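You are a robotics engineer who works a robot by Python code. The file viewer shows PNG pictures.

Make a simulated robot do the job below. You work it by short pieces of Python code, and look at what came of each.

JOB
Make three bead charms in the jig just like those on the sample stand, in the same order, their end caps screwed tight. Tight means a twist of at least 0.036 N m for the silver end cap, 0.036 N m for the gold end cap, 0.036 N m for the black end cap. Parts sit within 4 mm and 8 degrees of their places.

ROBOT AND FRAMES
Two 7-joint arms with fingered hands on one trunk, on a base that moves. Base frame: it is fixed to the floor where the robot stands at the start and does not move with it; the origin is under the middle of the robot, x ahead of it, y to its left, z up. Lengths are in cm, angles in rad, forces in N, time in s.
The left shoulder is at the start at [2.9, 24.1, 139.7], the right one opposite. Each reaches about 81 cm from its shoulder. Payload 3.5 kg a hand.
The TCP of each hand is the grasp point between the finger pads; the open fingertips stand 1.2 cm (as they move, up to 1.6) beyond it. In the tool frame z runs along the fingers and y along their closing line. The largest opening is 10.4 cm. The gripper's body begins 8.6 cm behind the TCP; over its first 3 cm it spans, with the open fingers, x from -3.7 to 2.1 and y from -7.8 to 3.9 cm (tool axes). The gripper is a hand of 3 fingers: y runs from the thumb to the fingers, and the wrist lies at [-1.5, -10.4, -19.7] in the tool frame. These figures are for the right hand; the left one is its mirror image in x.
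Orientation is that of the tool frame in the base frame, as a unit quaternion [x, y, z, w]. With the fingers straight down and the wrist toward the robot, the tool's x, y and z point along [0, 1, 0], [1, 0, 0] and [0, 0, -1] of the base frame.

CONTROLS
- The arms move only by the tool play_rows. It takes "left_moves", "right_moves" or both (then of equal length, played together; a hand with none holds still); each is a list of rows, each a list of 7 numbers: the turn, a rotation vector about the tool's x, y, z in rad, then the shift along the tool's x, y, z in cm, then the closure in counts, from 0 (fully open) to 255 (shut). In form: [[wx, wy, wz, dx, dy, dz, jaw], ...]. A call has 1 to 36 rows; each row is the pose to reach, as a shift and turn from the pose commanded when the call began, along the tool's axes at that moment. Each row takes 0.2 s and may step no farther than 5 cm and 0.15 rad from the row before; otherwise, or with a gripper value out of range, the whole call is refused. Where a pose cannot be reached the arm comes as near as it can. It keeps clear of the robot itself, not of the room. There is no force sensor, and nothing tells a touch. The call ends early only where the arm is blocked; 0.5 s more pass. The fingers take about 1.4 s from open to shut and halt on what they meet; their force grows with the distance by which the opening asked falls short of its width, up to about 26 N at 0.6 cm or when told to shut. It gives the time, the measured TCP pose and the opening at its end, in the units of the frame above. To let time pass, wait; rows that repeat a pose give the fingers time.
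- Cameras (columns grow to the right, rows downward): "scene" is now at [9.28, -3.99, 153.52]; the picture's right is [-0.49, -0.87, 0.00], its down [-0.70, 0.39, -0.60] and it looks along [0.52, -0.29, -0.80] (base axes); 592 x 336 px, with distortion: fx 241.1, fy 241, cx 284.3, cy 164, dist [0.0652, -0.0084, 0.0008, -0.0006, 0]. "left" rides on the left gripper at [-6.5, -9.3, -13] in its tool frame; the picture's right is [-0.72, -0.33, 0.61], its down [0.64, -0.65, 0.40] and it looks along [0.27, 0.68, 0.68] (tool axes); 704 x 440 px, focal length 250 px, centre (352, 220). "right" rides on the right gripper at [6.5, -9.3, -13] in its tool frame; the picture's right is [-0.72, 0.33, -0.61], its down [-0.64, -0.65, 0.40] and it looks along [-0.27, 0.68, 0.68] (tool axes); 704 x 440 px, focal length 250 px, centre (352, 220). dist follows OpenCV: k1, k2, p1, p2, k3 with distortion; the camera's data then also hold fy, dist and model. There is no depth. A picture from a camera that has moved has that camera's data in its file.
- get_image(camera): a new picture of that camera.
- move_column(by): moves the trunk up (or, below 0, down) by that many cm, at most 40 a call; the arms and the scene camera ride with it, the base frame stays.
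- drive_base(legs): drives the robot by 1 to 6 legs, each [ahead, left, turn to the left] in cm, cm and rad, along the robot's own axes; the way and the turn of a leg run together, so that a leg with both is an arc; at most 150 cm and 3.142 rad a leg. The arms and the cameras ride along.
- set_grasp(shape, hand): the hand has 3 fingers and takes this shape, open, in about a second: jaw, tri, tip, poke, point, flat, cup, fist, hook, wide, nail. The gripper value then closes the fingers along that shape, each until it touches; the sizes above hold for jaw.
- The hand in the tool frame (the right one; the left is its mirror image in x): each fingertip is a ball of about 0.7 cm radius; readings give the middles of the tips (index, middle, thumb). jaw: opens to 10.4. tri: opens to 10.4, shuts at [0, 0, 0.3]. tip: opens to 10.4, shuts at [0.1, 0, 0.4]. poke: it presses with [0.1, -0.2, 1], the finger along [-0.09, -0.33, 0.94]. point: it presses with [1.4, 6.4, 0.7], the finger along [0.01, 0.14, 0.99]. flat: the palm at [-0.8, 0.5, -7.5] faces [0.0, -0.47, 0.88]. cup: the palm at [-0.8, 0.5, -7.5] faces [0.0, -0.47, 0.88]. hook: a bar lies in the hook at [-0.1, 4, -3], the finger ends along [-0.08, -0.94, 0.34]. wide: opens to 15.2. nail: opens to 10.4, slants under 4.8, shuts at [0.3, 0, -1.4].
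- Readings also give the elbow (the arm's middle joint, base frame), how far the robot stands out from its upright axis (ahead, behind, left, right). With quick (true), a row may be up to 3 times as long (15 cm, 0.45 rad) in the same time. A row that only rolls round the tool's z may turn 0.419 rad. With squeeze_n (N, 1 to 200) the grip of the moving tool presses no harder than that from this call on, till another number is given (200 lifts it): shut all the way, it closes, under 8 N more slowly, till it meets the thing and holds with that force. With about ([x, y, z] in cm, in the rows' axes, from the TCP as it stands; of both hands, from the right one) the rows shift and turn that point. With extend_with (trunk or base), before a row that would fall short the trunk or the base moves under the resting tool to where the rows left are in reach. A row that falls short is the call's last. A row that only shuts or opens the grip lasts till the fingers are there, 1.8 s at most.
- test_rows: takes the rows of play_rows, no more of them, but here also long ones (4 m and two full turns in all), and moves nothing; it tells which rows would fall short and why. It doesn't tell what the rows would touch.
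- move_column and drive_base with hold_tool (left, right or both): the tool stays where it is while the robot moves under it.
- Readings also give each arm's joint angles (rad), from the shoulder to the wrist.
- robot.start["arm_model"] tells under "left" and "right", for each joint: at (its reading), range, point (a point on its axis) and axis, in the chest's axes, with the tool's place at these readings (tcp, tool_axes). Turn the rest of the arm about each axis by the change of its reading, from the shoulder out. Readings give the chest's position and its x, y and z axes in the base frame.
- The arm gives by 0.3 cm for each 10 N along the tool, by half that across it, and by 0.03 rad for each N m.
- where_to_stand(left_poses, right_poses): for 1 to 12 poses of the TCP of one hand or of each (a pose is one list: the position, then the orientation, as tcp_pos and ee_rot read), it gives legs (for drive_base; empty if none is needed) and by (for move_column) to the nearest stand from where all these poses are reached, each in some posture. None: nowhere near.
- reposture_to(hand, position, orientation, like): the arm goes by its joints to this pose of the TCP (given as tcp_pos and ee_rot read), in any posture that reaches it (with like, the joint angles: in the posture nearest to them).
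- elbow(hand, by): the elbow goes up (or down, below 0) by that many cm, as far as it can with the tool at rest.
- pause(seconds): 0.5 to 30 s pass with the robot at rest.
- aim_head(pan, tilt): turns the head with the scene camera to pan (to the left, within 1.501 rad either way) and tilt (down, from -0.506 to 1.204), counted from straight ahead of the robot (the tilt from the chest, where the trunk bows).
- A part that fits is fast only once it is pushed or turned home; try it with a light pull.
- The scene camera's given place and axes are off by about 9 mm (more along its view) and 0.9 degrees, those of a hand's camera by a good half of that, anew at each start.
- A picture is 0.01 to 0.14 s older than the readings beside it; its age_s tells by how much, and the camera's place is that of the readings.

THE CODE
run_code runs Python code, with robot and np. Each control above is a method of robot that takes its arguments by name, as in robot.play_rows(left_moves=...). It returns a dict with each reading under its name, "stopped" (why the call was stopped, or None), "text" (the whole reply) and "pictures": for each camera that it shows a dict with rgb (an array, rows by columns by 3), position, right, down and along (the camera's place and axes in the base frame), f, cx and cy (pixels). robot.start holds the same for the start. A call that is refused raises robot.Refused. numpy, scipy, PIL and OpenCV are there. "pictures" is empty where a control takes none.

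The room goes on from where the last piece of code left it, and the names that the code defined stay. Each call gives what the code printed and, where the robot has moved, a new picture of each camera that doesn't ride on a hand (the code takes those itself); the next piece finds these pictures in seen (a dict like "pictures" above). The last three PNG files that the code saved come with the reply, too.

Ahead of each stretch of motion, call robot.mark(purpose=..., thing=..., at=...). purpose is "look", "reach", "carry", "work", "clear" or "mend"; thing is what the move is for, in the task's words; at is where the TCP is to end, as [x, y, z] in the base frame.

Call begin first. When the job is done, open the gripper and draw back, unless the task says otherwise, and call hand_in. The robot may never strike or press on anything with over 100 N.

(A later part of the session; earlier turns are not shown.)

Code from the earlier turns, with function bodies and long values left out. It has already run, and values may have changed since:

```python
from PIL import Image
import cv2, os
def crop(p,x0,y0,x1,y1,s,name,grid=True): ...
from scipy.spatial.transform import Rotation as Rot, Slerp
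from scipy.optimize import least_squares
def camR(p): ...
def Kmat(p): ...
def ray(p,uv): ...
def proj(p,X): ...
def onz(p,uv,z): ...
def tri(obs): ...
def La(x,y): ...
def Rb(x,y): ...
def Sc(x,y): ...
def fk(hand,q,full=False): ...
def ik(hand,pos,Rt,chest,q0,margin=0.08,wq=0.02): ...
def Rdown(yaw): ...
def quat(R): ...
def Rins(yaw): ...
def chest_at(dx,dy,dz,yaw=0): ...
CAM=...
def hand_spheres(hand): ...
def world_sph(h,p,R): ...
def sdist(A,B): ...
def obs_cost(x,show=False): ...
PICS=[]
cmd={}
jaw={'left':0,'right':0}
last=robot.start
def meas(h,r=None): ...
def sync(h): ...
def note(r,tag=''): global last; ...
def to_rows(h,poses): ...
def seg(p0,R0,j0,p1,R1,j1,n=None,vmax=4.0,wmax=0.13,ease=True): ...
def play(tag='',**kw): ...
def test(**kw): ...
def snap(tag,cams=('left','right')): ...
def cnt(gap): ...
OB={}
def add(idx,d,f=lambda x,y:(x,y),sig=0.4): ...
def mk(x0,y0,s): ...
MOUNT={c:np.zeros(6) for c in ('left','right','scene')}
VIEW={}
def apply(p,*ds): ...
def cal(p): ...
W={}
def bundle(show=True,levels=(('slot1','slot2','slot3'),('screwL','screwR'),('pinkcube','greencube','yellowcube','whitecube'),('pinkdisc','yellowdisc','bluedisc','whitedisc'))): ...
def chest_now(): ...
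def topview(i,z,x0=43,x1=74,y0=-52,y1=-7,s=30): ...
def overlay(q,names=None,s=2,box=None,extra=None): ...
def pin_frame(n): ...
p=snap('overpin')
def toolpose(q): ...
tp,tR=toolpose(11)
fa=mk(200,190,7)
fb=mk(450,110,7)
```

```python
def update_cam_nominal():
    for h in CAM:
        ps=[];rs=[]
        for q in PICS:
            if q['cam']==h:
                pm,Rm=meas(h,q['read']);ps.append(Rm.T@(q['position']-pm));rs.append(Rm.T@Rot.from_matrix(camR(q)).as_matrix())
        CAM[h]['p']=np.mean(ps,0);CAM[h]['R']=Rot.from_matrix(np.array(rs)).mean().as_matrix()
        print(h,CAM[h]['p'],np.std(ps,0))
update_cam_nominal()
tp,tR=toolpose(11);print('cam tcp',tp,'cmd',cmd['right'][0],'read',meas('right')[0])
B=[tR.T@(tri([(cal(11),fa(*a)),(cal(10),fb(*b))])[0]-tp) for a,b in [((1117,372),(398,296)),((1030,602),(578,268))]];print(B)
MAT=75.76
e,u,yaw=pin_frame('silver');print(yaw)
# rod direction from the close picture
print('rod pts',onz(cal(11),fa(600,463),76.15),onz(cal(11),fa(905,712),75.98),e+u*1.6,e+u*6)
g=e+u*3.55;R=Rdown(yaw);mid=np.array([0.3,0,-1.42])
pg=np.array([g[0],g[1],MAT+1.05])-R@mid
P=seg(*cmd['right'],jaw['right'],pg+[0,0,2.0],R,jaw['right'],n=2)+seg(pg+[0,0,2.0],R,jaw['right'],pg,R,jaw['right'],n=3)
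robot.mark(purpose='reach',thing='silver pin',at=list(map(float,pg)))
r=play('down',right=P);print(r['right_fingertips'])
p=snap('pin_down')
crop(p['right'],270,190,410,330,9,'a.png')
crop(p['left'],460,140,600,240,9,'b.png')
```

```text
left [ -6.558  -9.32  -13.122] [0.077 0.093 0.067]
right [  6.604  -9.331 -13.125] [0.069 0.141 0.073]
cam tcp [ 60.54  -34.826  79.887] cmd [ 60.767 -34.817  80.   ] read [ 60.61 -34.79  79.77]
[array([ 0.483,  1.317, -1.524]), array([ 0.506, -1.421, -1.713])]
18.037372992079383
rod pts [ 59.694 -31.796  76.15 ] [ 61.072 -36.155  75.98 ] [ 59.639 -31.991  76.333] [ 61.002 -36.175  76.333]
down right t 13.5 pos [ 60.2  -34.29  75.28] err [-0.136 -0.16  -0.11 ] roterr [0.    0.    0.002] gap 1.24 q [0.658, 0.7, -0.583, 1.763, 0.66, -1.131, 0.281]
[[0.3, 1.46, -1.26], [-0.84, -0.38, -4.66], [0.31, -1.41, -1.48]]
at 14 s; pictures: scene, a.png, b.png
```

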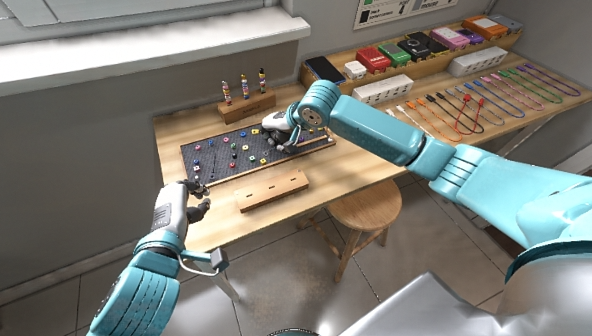

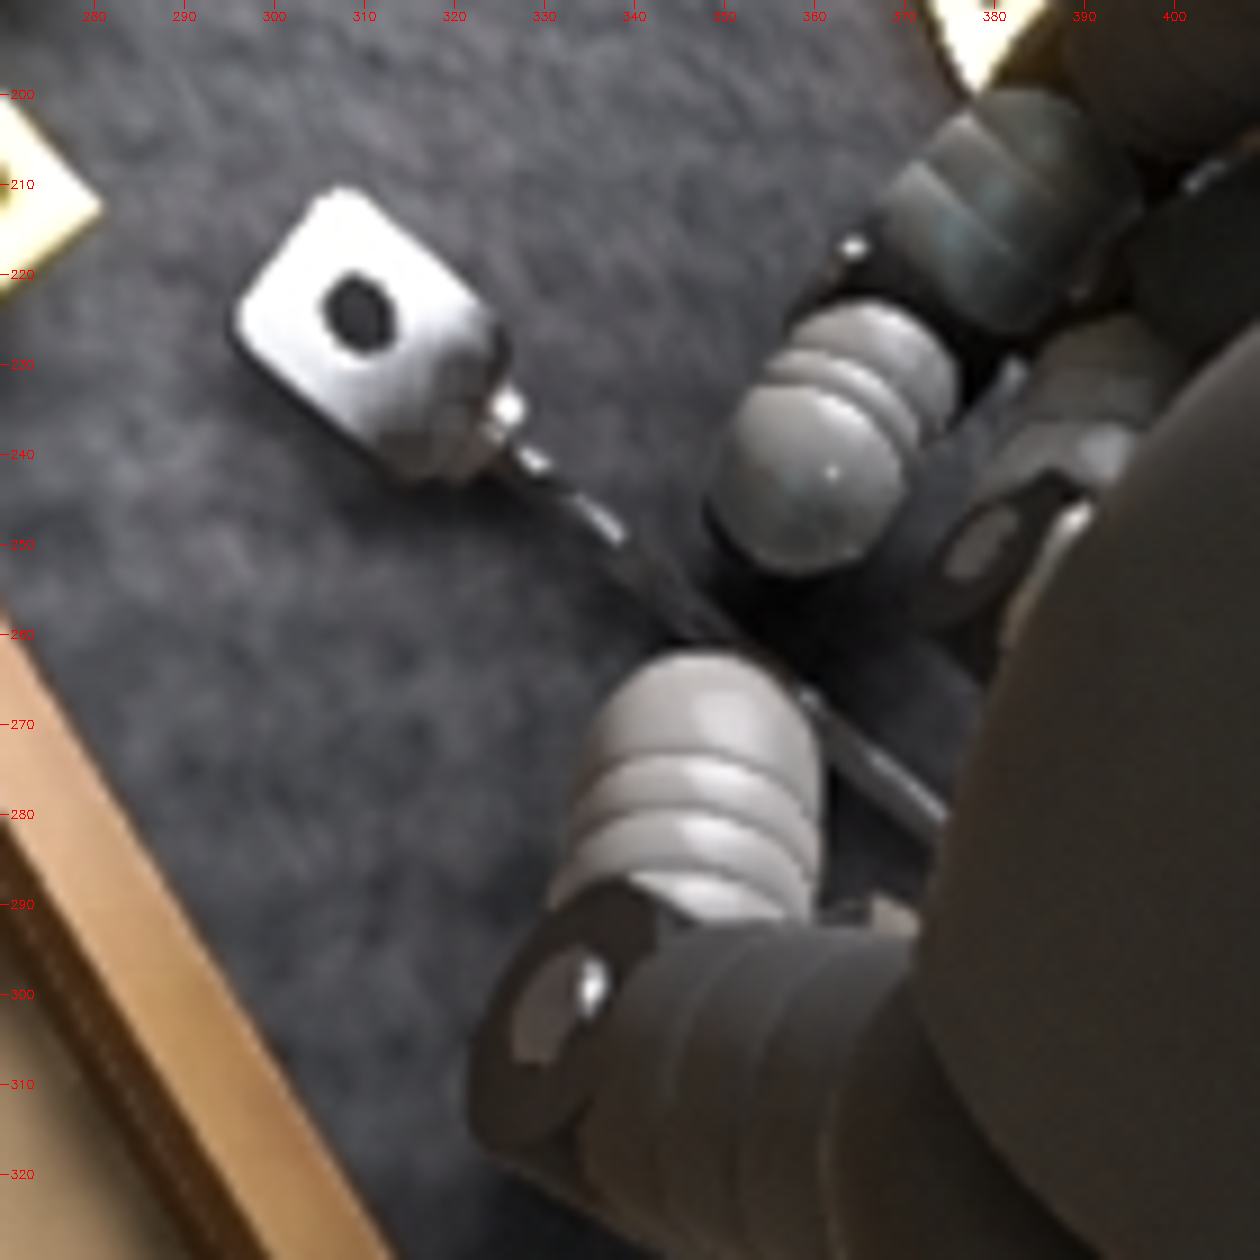

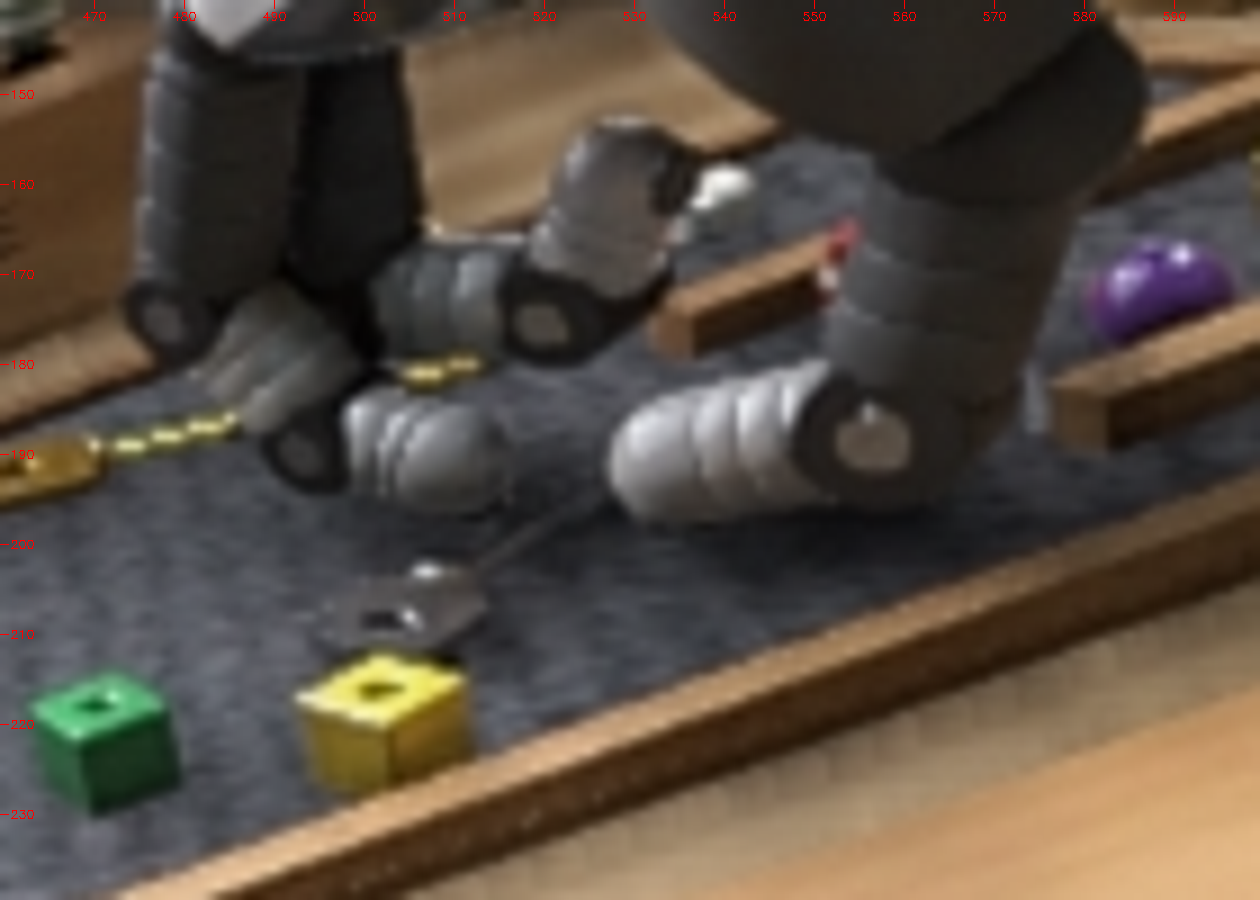

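```python
def gray(q): return cv2.cvtColor(q['rgb'],cv2.COLOR_RGB2GRAY).astype(np.float32)
def track(qa,qb,uvs,win=12):
    out=[];A=cv2.GaussianBlur(gray(qa),(0,0),0.8);B_=cv2.GaussianBlur(gray(qb),(0,0),0.8)
    for u_,v_ in uvs:
        u0,v0=int(round(u_)),int(round(v_));t=A[v0-win:v0+win+1,u0-win:u0+win+1]
        M=np.array([[1,0,u0-win],[0,1,v0-win]],np.float32)
        try:
            cc,M=cv2.findTransformECC(t,B_,M,cv2.MOTION_TRANSLATION,(3,60,1e-5),None,1);out.append((M[0,2]-u0+win,M[1,2]-v0+win,cc))
        except cv2.error: out.append((np.nan,np.nan,0))
    return np.array(out)
print(track(PICS[10],p['left'],[proj(cal(10),W[k]) for k in ('slot1','slot2','slot3','screwL','screwR','greencube','s1top')]))
iL,iR=p['left']['idx'],p['right']['idx']
def same_as(i,j):  # picture i taken from the same true pose as picture j
    a=apply(PICS[j],VIEW.get(j,np.zeros(6)));R0=Rot.from_matrix(camR(PICS[i])).as_matrix()
    VIEW[i]=np.r_[R0.T@(a['position']-PICS[i]['position']),Rot.from_matrix(R0.T@camR(a)).as_rotvec()]
same_as(iL,10)
fa2=mk(270,190,9);fb2=mk(460,140,9)
print('eye',proj(cal(iR),W['silvereye']),fa2(360,314))
for k in ('yellowcube','greencube','pinkcube','blackeye','slot3','screwR'):print(k,proj(cal(iR),W[k]))
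for n,a,b in [('index ball',(810,479),(455,462)),('thumb ball',(704,755),(680,458))]:
    X,e_=tri([(cal(iR),fa2(*a)),(cal(iL),fb2(*b))]);print(n,X,e_,'rel',R.T@(X-np.array([g[0],g[1],MAT])))
Image.fromarray(overlay(p['right'],s=2)).save('a.png')
```

```text
[[ 0.047 -0.331  0.997]
 [-0.281 -0.253  0.989]
 [-0.118 -0.251  0.994]
 [ 0.117 -0.339  0.995]
 [-0.06  -0.21   0.967]
 [-0.088 -0.075  0.993]
 [-0.021  0.048  0.972]]
eye [310.842 222.556] (309.5, 224.38888888888889)
yellowcube [267.279 207.66 ]
greencube [274.477 164.791]
pinkcube [198.008 -10.712]
blackeye [157.399  19.629]
slot3 [ 99.417 443.565]
screwR [208.557 452.937]
index ball [ 61.106 -33.366  76.841] [array([ 0.5, -0.9]), array([0.5, 0.3])] rel [ 0.188  0.969 -1.081]
thumb ball [ 58.495 -34.123  77.124] [array([ 0.2, -0.5]), array([0.3, 0.1])] rel [ 0.277 -1.749 -1.364]
at 14 s; pictures: a.png
```

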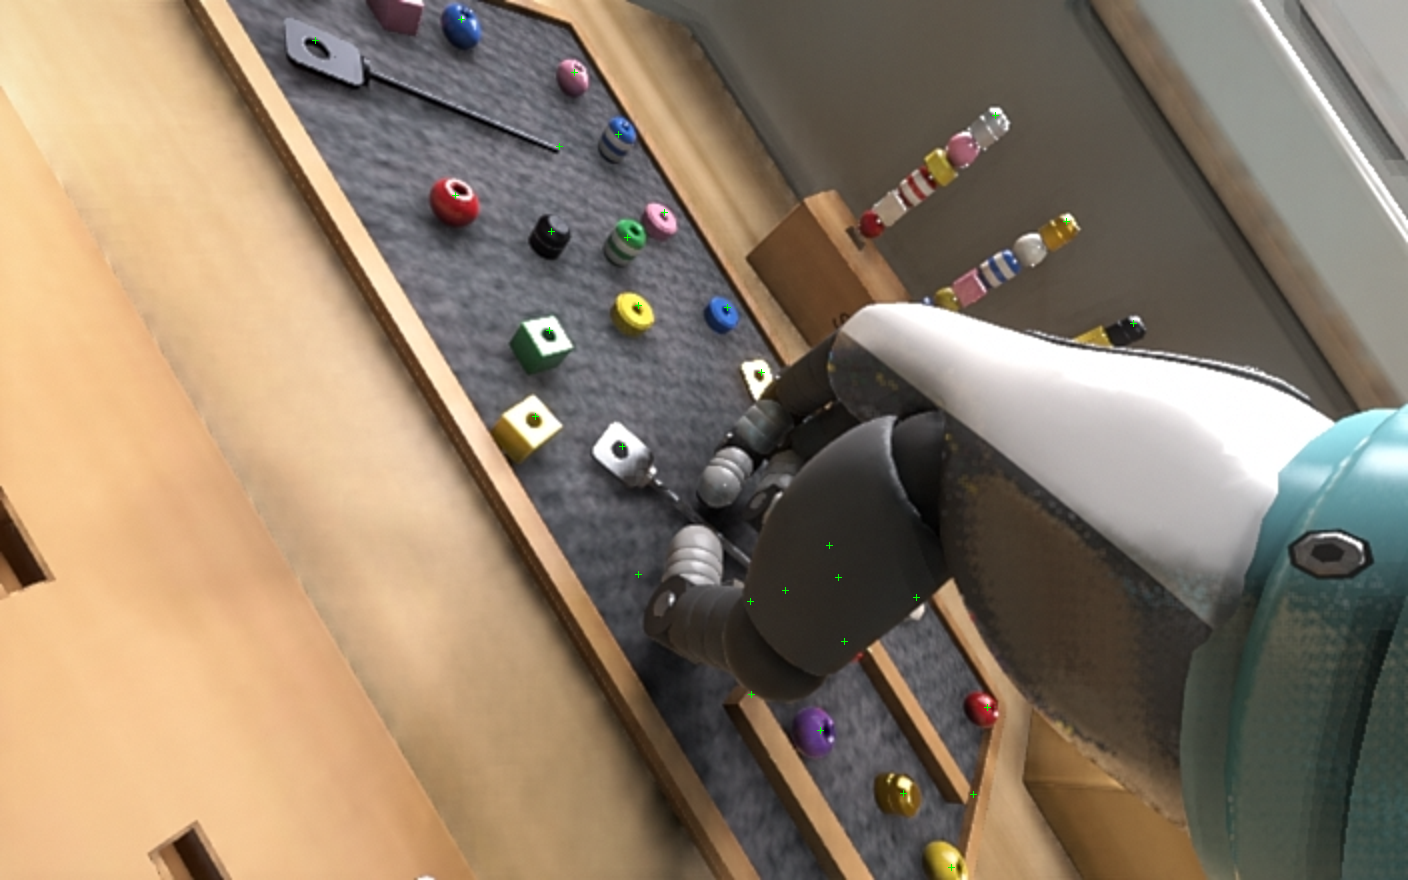

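```python
JIG=float(np.mean([W[k][2] for k in('slot1','slot2','slot3')]))
def plane_patch(q,X,half,res,ax=np.array([1.,0,0]),ay=np.array([0,1.,0])):
    n=int(round(half/res));s=np.arange(-n,n+1)*res
    A,B_=np.meshgrid(s,s);P=np.array(X)+A[...,None]*ax+B_[...,None]*ay
    uv=proj(q,P.reshape(-1,3)).reshape(*A.shape,2).astype(np.float32);return uv
HANDMASK={'right':np.zeros((440,704),np.uint8),'left':np.zeros((440,704),np.uint8)}
cv2.fillPoly(HANDMASK['right'],[np.array([(318,300),(335,262),(345,235),(365,195),(415,160),(440,146),(560,160),(704,195),(704,440),(585,440),(480,340),(400,355),(330,335)])],1)
cv2.fillPoly(HANDMASK['left'],[np.array([(0,215),(250,160),(290,170),(378,255),(380,300),(320,325),(235,300),(125,420),(125,440),(0,440)])],1)
def inview(q,uv,m=3):
    if uv[...,0].min()<m or uv[...,1].min()<m or uv[...,0].max()>703-m or uv[...,1].max()>439-m: return False
    return not HANDMASK[q['cam']][uv[...,1].astype(int),uv[...,0].astype(int)].any()
def bandpass(a,s1,s2): return cv2.GaussianBlur(a,(0,0),s1)-cv2.GaussianBlur(a,(0,0),s2)
def match_plane(qr,qn,X,half=0.9,res=0.05,search=0.45,Gr=None,Gn=None):
    if (np.array(X)-qn['position'])@qn['along']<4 or (np.array(X)-qr['position'])@qr['along']<4: return None
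    ur=plane_patch(qr,X,half+search,res);un=plane_patch(qn,X,half+search,res);k=int(round(search/res))
    if not(inview(qr,ur[k:-k,k:-k]) and inview(qn,un[k:-k,k:-k])): return None
    a=bandpass(cv2.remap(Gr,ur[...,0],ur[...,1],cv2.INTER_CUBIC,borderMode=cv2.BORDER_REPLICATE),1.3,8)[k:-k,k:-k];b=bandpass(cv2.remap(Gn,un[...,0],un[...,1],cv2.INTER_CUBIC,borderMode=cv2.BORDER_REPLICATE),1.3,8)
    c=cv2.matchTemplate(b,a,cv2.TM_CCOEFF_NORMED);iy,ix=np.unravel_index(c.argmax(),c.shape)
    if min(ix,iy)==0 or max(ix,iy)==c.shape[0]-1: return None
    Z=c[iy-1:iy+2,ix-1:ix+2];gx=(Z[1,2]-Z[1,0])/2;gy=(Z[2,1]-Z[0,1])/2
    H=np.array([[Z[1,2]-2*Z[1,1]+Z[1,0],(Z[2,2]-Z[2,0]-Z[0,2]+Z[0,0])/4],[0,Z[2,1]-2*Z[1,1]+Z[0,1]]]);H[1,0]=H[0,1]
    if np.linalg.eigvalsh(-H).min()<0.008: return None
    d=-np.linalg.solve(H,[gx,gy])
    if np.abs(d).max()>1.2: return None
    return proj(qn,np.array(X)+[(ix+d[0]-k)*res,(iy+d[1]-k)*res,0]),float(c.max())
Rm_=Rot.from_euler('z',-5.6,degrees=True).as_matrix()
FELT=[np.array([57.6,-11.8,0])+Rm_@np.array([a,-b,0]) for a in np.arange(0.8,13,1.5) for b in np.arange(0.3,37,1.5)]
OBJ=[k for k in W if not k.startswith(('slot','screw','s1','s2','s3','d1','d2'))]
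def segd(X,a,b):
    X,a,b=X[:2],a[:2],b[:2];t=np.clip((X-a)@(b-a)/((b-a)@(b-a)),0,1);return np.linalg.norm(X-a-t*(b-a))
def felt_pts():
    out=[]
    for X in FELT:
        if min(np.linalg.norm(X[:2]-W[k][:2]) for k in OBJ)<2.0: continue
        if min(segd(X,W[a],W[b]) for a,b in [('d1a','d1b'),('d2a','d2b'),('blackeye','blacktip'),('goldeye','goldtip'),('silvereye','silvertip')])<1.3: continue
        out.append(np.array([X[0],X[1],MAT]))
    return out
FIX={k:0.42 for k in ('pinkcube','greencube','yellowcube','pinkdisc','yellowdisc','bluedisc','whitedisc','blackeye','goldeye')}
FIX.update(slot1=1.1,slot2=1.1,slot3=1.1,screwL=0.55,screwR=0.55)
def register(i,refs,show=True,felt=True,extra=(),sp=0.09,sr=0.002):
    q=PICS[i];obs=list(extra);qn=cal(i);Gn=np.log(gray(q)+10)
    for j in refs:
        qr=cal(j);Gr=np.log(gray(qr)+10)
        for X,h,thr,sg in [(W[k],h,0.8,0.3) for k,h in FIX.items()]+([(X,0.8,0.7,0.5) for X in felt_pts()] if felt else []):
            m=match_plane(qr,qn,X,half=h,Gr=Gr,Gn=Gn)
            if m and m[1]>thr: obs.append((X,m[0],sg))
    if not obs: print('no features');return
    X=np.array([o[0] for o in obs]);uv=np.array([o[1] for o in obs]);sg=np.array([o[2] for o in obs])[:,None]
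    f=lambda d:np.r_[d/np.array([sp]*3+[sr]*3),((np.atleast_2d(proj(apply(q,d,MOUNT[q['cam']]),X))-uv)/sg).ravel()]
    s=least_squares(f,VIEW.get(i,np.zeros(6)),loss='soft_l1',x_scale='jac');VIEW[i]=s.x
    e=np.linalg.norm(np.atleast_2d(proj(cal(i),X))-uv,axis=1)
    if show: print('reg',i,q['cam'],len(obs),'med err',np.median(e).round(2),'max',e.max().round(2),s.x[:3],s.x[3:]*1000)
    return obs
o=register(iR,[11]);o2=register(iL,[10])
print('eye',proj(cal(iR),W['silvereye']),fa2(360,314))
for n,a,b in [('index ball',(810,479),(455,462)),('thumb ball',(704,755),(680,458))]:
    X,e_=tri([(cal(iR),fa2(*a)),(cal(iL),fb2(*b))]);tp,tR=toolpose(iR);print(n,X,e_,'rel',R.T@(X-np.array([g[0],g[1],MAT])),'tool',tR.T@(X-tp))
print(tp,cmd['right'][0])
# mat height from felt parallax
for z in (75.55,75.65,75.75,75.85,75.95):
    MAT=z;Gr=np.log(gray(PICS[6])+10);Gn=np.log(gray(PICS[11])+10);es=[]
    for X in felt_pts():
        m=match_plane(cal(6),cal(11),X,half=0.8,Gr=Gr,Gn=Gn)
        if m and m[1]>0.6: es.append(onz(cal(11),m[0],z)-X)
    print(z,len(es),np.median(es,0))
MAT=75.76
```

```text
reg 13 right 40 med err 0.21 max 2.27 [ 0.064 -0.111 -0.166] [-0.124  0.824  0.141]
reg 12 left 38 med err 0.1 max 0.91 [ 0.022 -0.017  0.004] [ 0.146 -1.124 -0.318]
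eye [310.041 224.284] (309.5, 224.38888888888889)
index ball [ 61.189 -33.376  76.848] [array([-0.,  0.]), array([-0., -0.])] rel [ 0.153  1.045 -1.088] tool [ 0.438  1.34  -1.498]
thumb ball [ 58.579 -34.15   77.109] [array([-0.2,  0.4]), array([-0.2, -0.1])] rel [ 0.226 -1.676 -1.349] tool [ 0.51  -1.382 -1.757]
[ 60.052 -34.209  75.352] [ 60.336 -34.13   75.39 ]
75.55 16 [-0.042  0.061  0.   ]
75.65 19 [-0.009  0.03   0.   ]
75.75 22 [0.023 0.002 0.   ]
75.85 28 [ 0.05  -0.022  0.   ]
75.95 28 [ 0.079 -0.047  0.   ]
at 14 s; pictures: none, as the robot has not moved
```

```python
MAT=75.72
cmd['right']=(cmd['right'][0]+[-0.26,-0.06,-0.06],cmd['right'][1])
p0,R=cmd['right'];j=jaw['right']
p1=p0+R@np.array([-0.1,0.32,0.25]);p2=p0+R@np.array([-0.1,0.32,0.76])
r=play('press',right=[(p1,R,j),(p2,R,j),(p2,R,j),(p2,R,255)],squeeze_n=5);print(r['right_fingertips'])
p=snap('pin_shut')
crop(p['right'],270,190,410,330,9,'a.png')
crop(p['left'],460,140,600,240,9,'b.png')
```

```text
press right t 14.9 pos [ 60.55 -34.27  74.81] err [ 0.139 -0.084  0.24 ] roterr [ 0.    -0.003  0.002] gap 0.2 q [0.661, 0.686, -0.588, 1.733, 0.653, -1.11, 0.271]
[[0.33, 0.6, -1.45], [-0.84, -0.38, -4.66], [0.29, -0.84, -1.52]]
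at 15 s; pictures: scene, a.png, b.png
```

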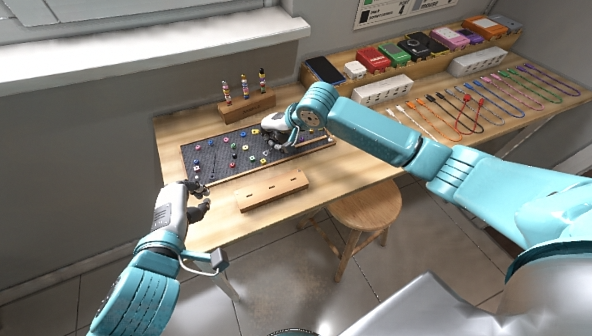

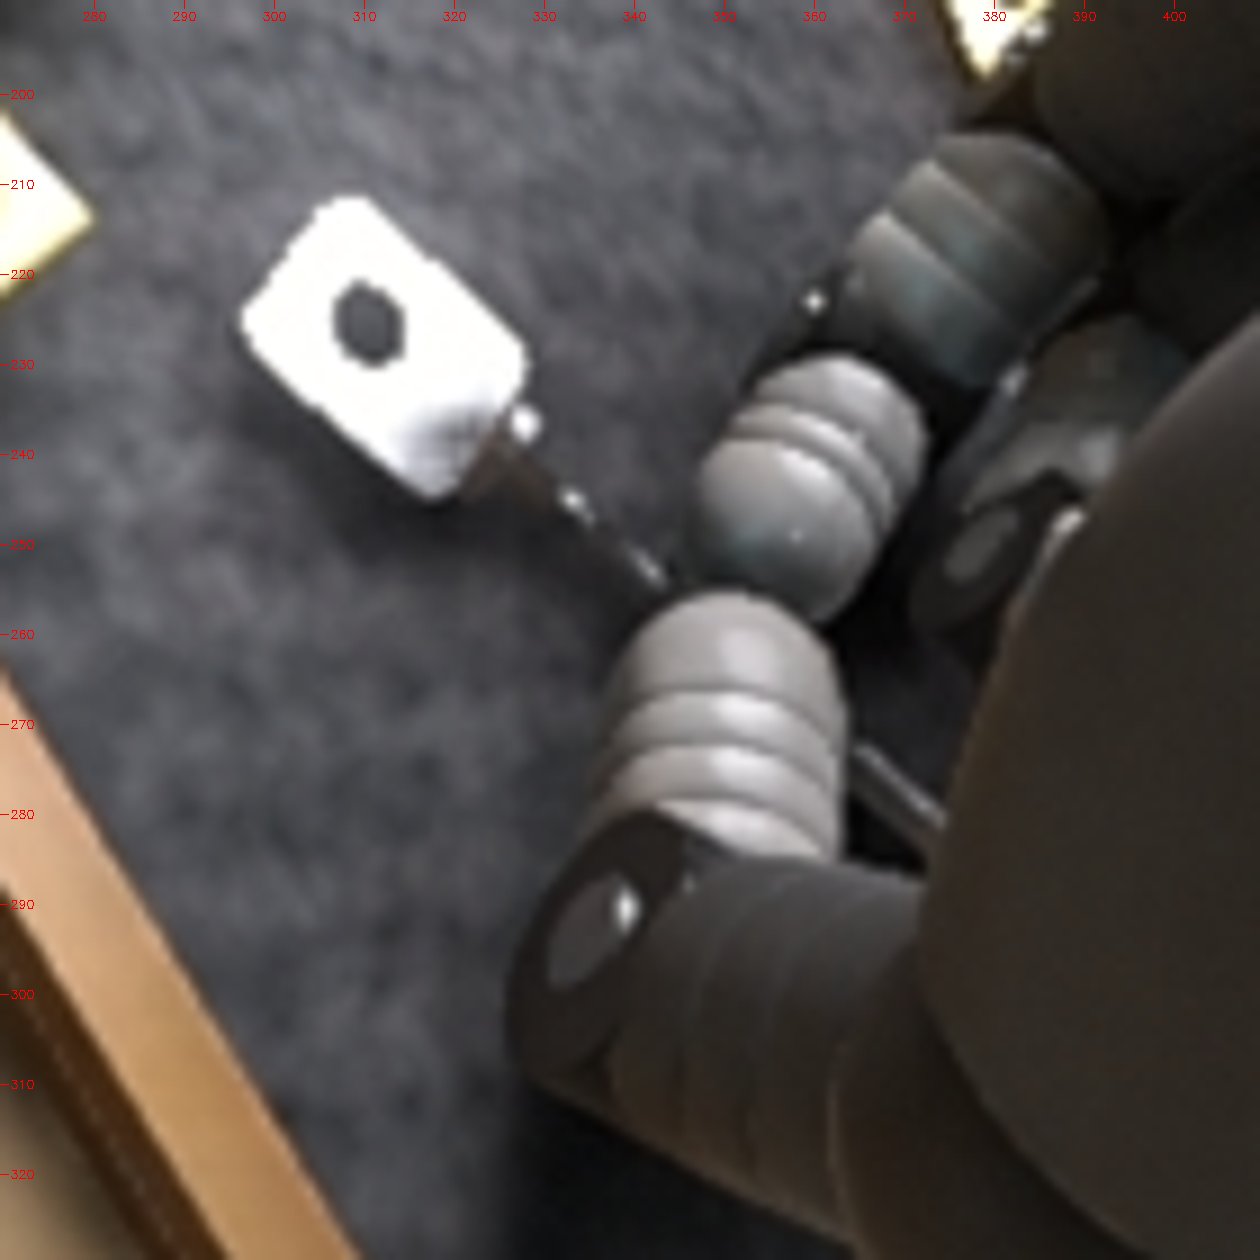

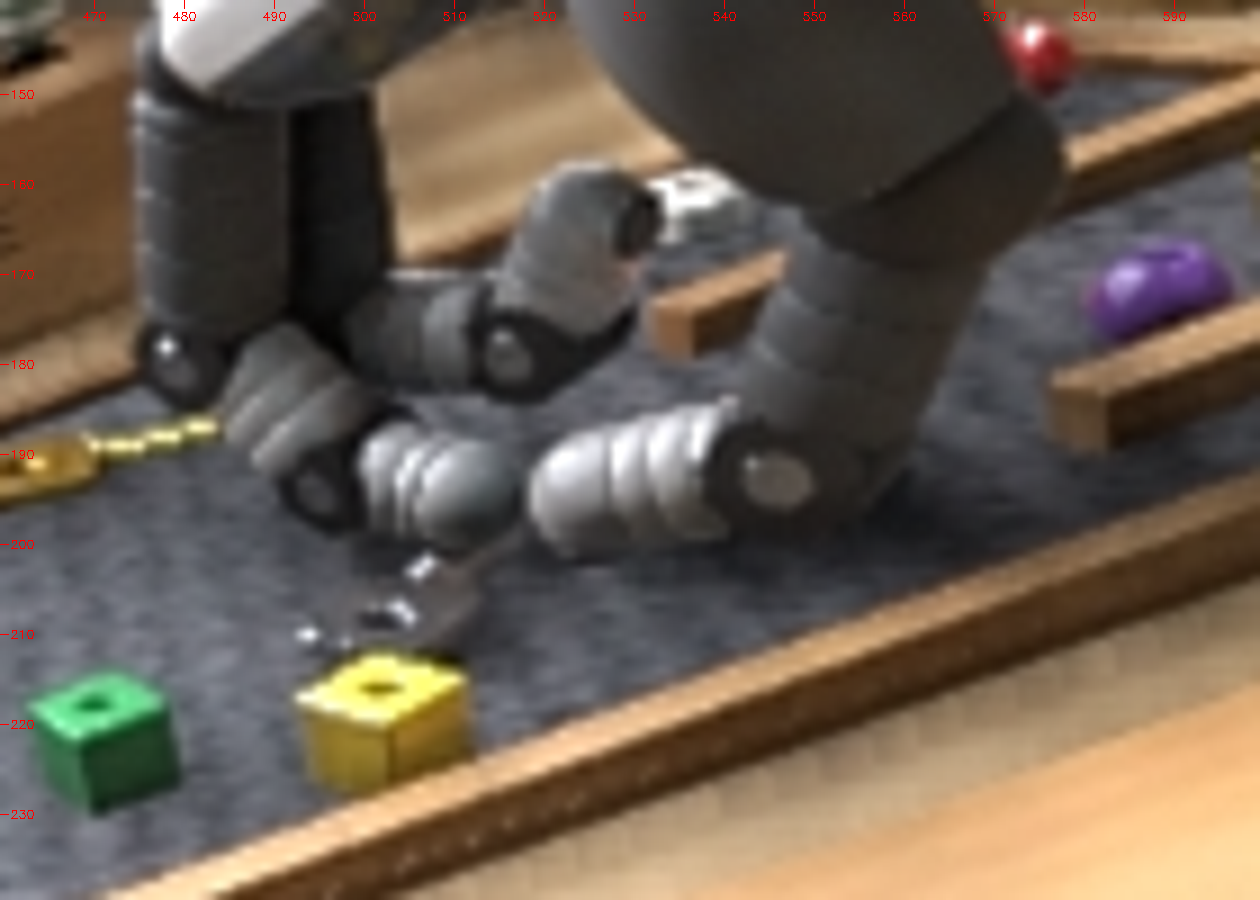

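```python
robot.mark(purpose='carry',thing='silver pin',at=[50.4,-21.4,80])
p0,R=cmd['right']
r=play('lift',right=[(p0+[0,0,0.8*k],R,255) for k in (1,2,3,4)]);print(r['right_fingertips'])
p=snap('pin_lift')
crop(p['right'],270,190,410,330,9,'a.png')
crop(p['left'],460,120,600,220,9,'b.png')
```

```text
lift right t 16.2 pos [ 60.5  -34.26  77.76] err [ 0.089 -0.074 -0.01 ] roterr [0.    0.    0.001] gap 0.02 q [0.7, 0.703, -0.571, 1.789, 0.684, -1.192, 0.288]
[[0.41, 0.52, -1.34], [-0.85, -0.27, -5.61], [0.27, -0.76, -1.5]]
at 16 s; pictures: scene, a.png, b.png
```

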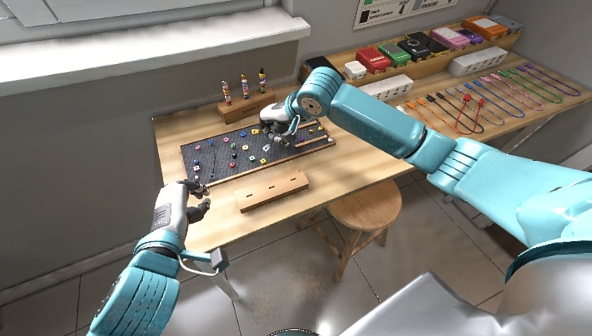

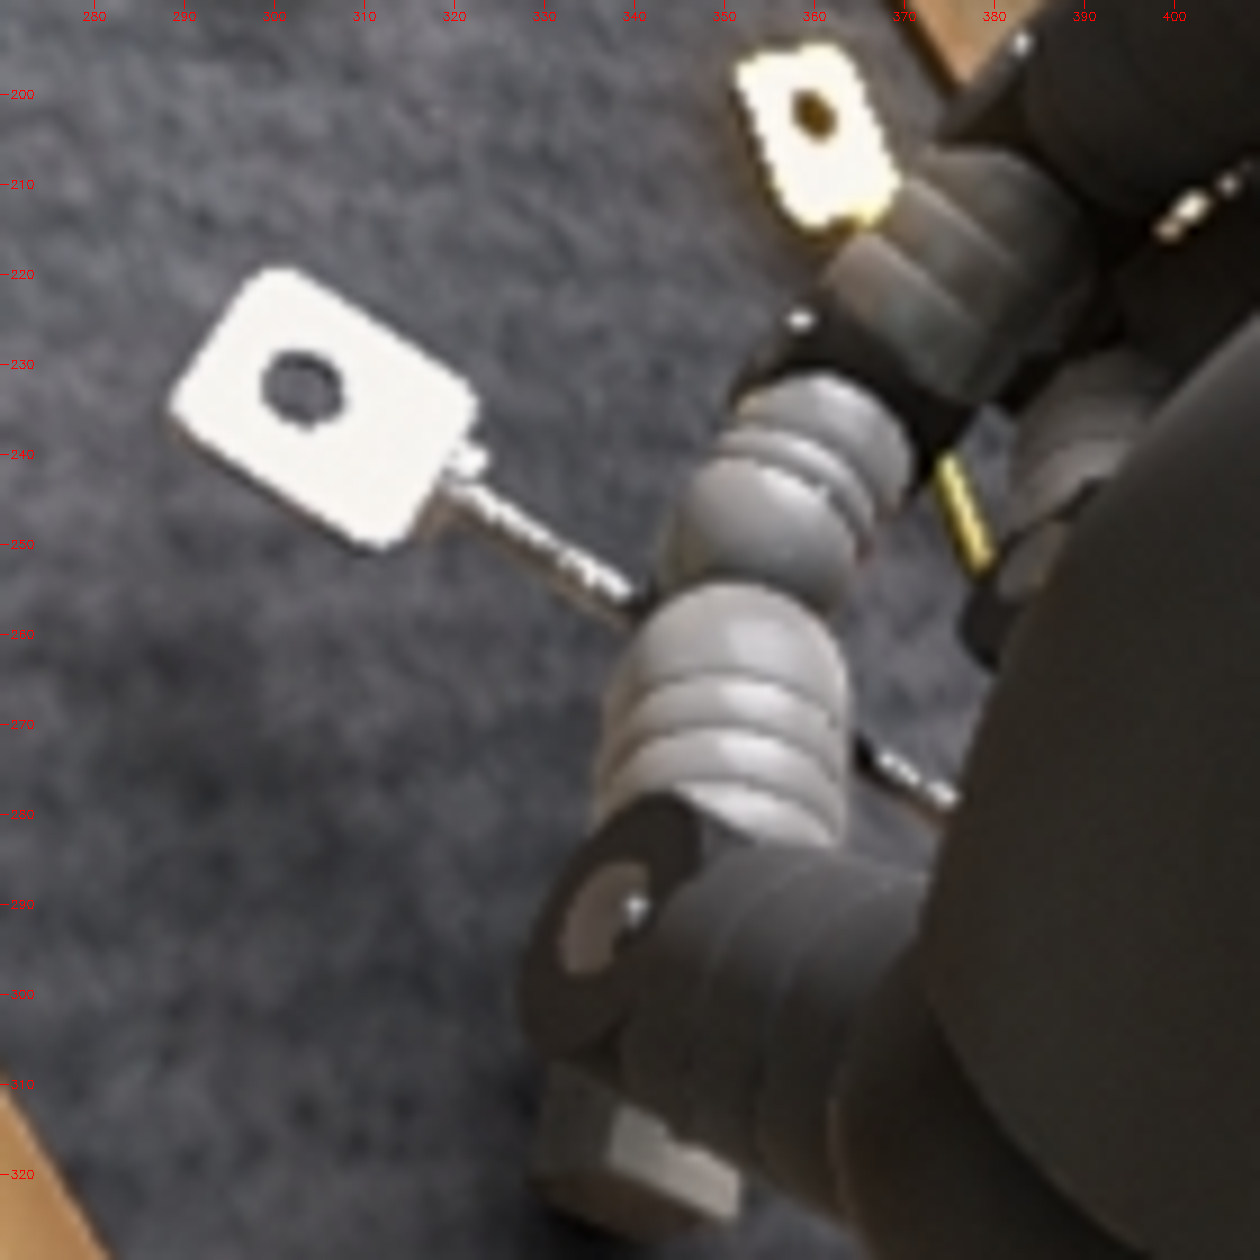

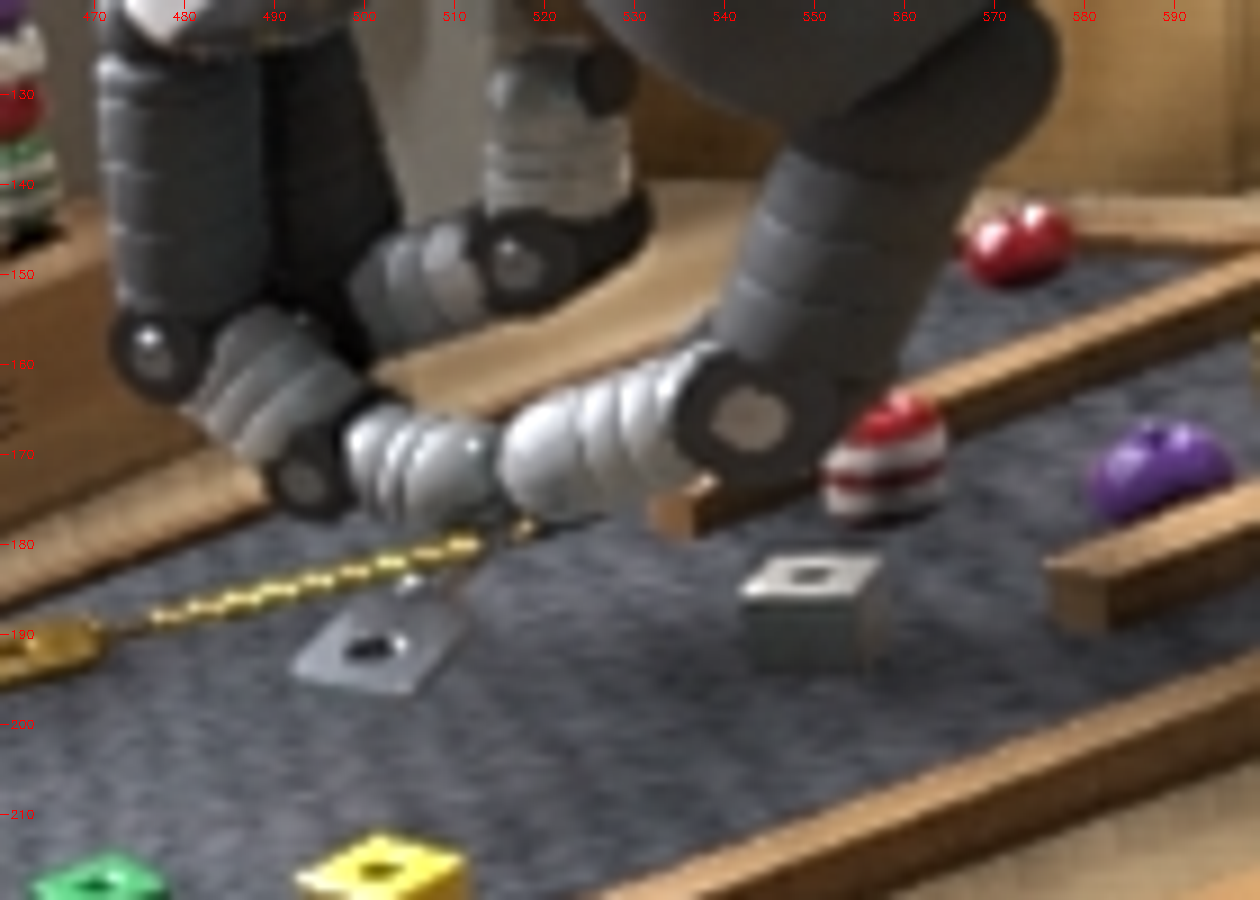

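```python
iL,iR=p['left']['idx'],p['right']['idx'];print(iL,iR)
register(iR,[11]);register(iL,[10])
def rect(q,O,ax,ay,xr,yr,s=100):
    xs=np.arange(xr[0],xr[1],1/s);ys=np.arange(yr[0],yr[1],1/s);A,B_=np.meshgrid(xs,ys)
    P=np.array(O)+A[...,None]*ax+B_[...,None]*ay
    uv=proj(q,P.reshape(-1,3)).reshape(*A.shape,2).astype(np.float32)
    a=cv2.remap(q['rgb'],uv[...,0],uv[...,1],cv2.INTER_CUBIC)
    for x in np.arange(np.ceil(xr[0]*2)/2,xr[1],0.5): X=int((x-xr[0])*s);cv2.line(a,(X,0),(X,8),(255,0,0));cv2.putText(a,f'{x:.1f}',(X-12,20),0,0.4,(255,0,0),1)
    for y in np.arange(np.ceil(yr[0]*2)/2,yr[1],0.5): Y=int((y-yr[0])*s);cv2.line(a,(0,Y),(8,Y),(255,0,0));cv2.putText(a,f'{y:.1f}',(10,Y+4),0,0.4,(255,0,0),1)
    return a
ims=[]
for n,i in (('silver',11),('black',13),('black',11)):
    e_,t_=W[n+'eye'],W[n+'tip'];uu=(t_+[0,0,0.1]-e_);uu/=np.linalg.norm(uu);vv=np.cross([0,0,1],uu);vv/=np.linalg.norm(vv)
    ims.append(rect(cal(i),e_,uu,-vv,(-1.4,8.6),(-1.3,1.3),140))
Image.fromarray(np.vstack(ims)).save('a.png')
JX=Rot.from_euler('z',-5.57,degrees=True).as_matrix();print(np.degrees(np.arctan2(*(W['slot1']-W['slot3'])[[0,1]])))
Image.fromarray(np.vstack([rect(cal(i),W[k],-JX[:,1],-JX[:,0],(-1.5,1.5),(-.7,.7),250) for i,k in ((11,'slot3'),(11,'slot2'),(10,'slot1'))])).save('b.png')
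crop(PICS[13],410,40,590,190,8,'c.png')
```

```text
16 17
reg 17 right 48 med err 0.17 max 1.05 [-0.122 -0.186  0.019] [0.579 0.754 0.348]
reg 16 left 40 med err 0.07 max 0.55 [ 0.014 -0.023 -0.007] [ 0.062 -1.205 -0.228]
5.580752179718553
at 16 s; pictures: a.png, b.png, c.png
```

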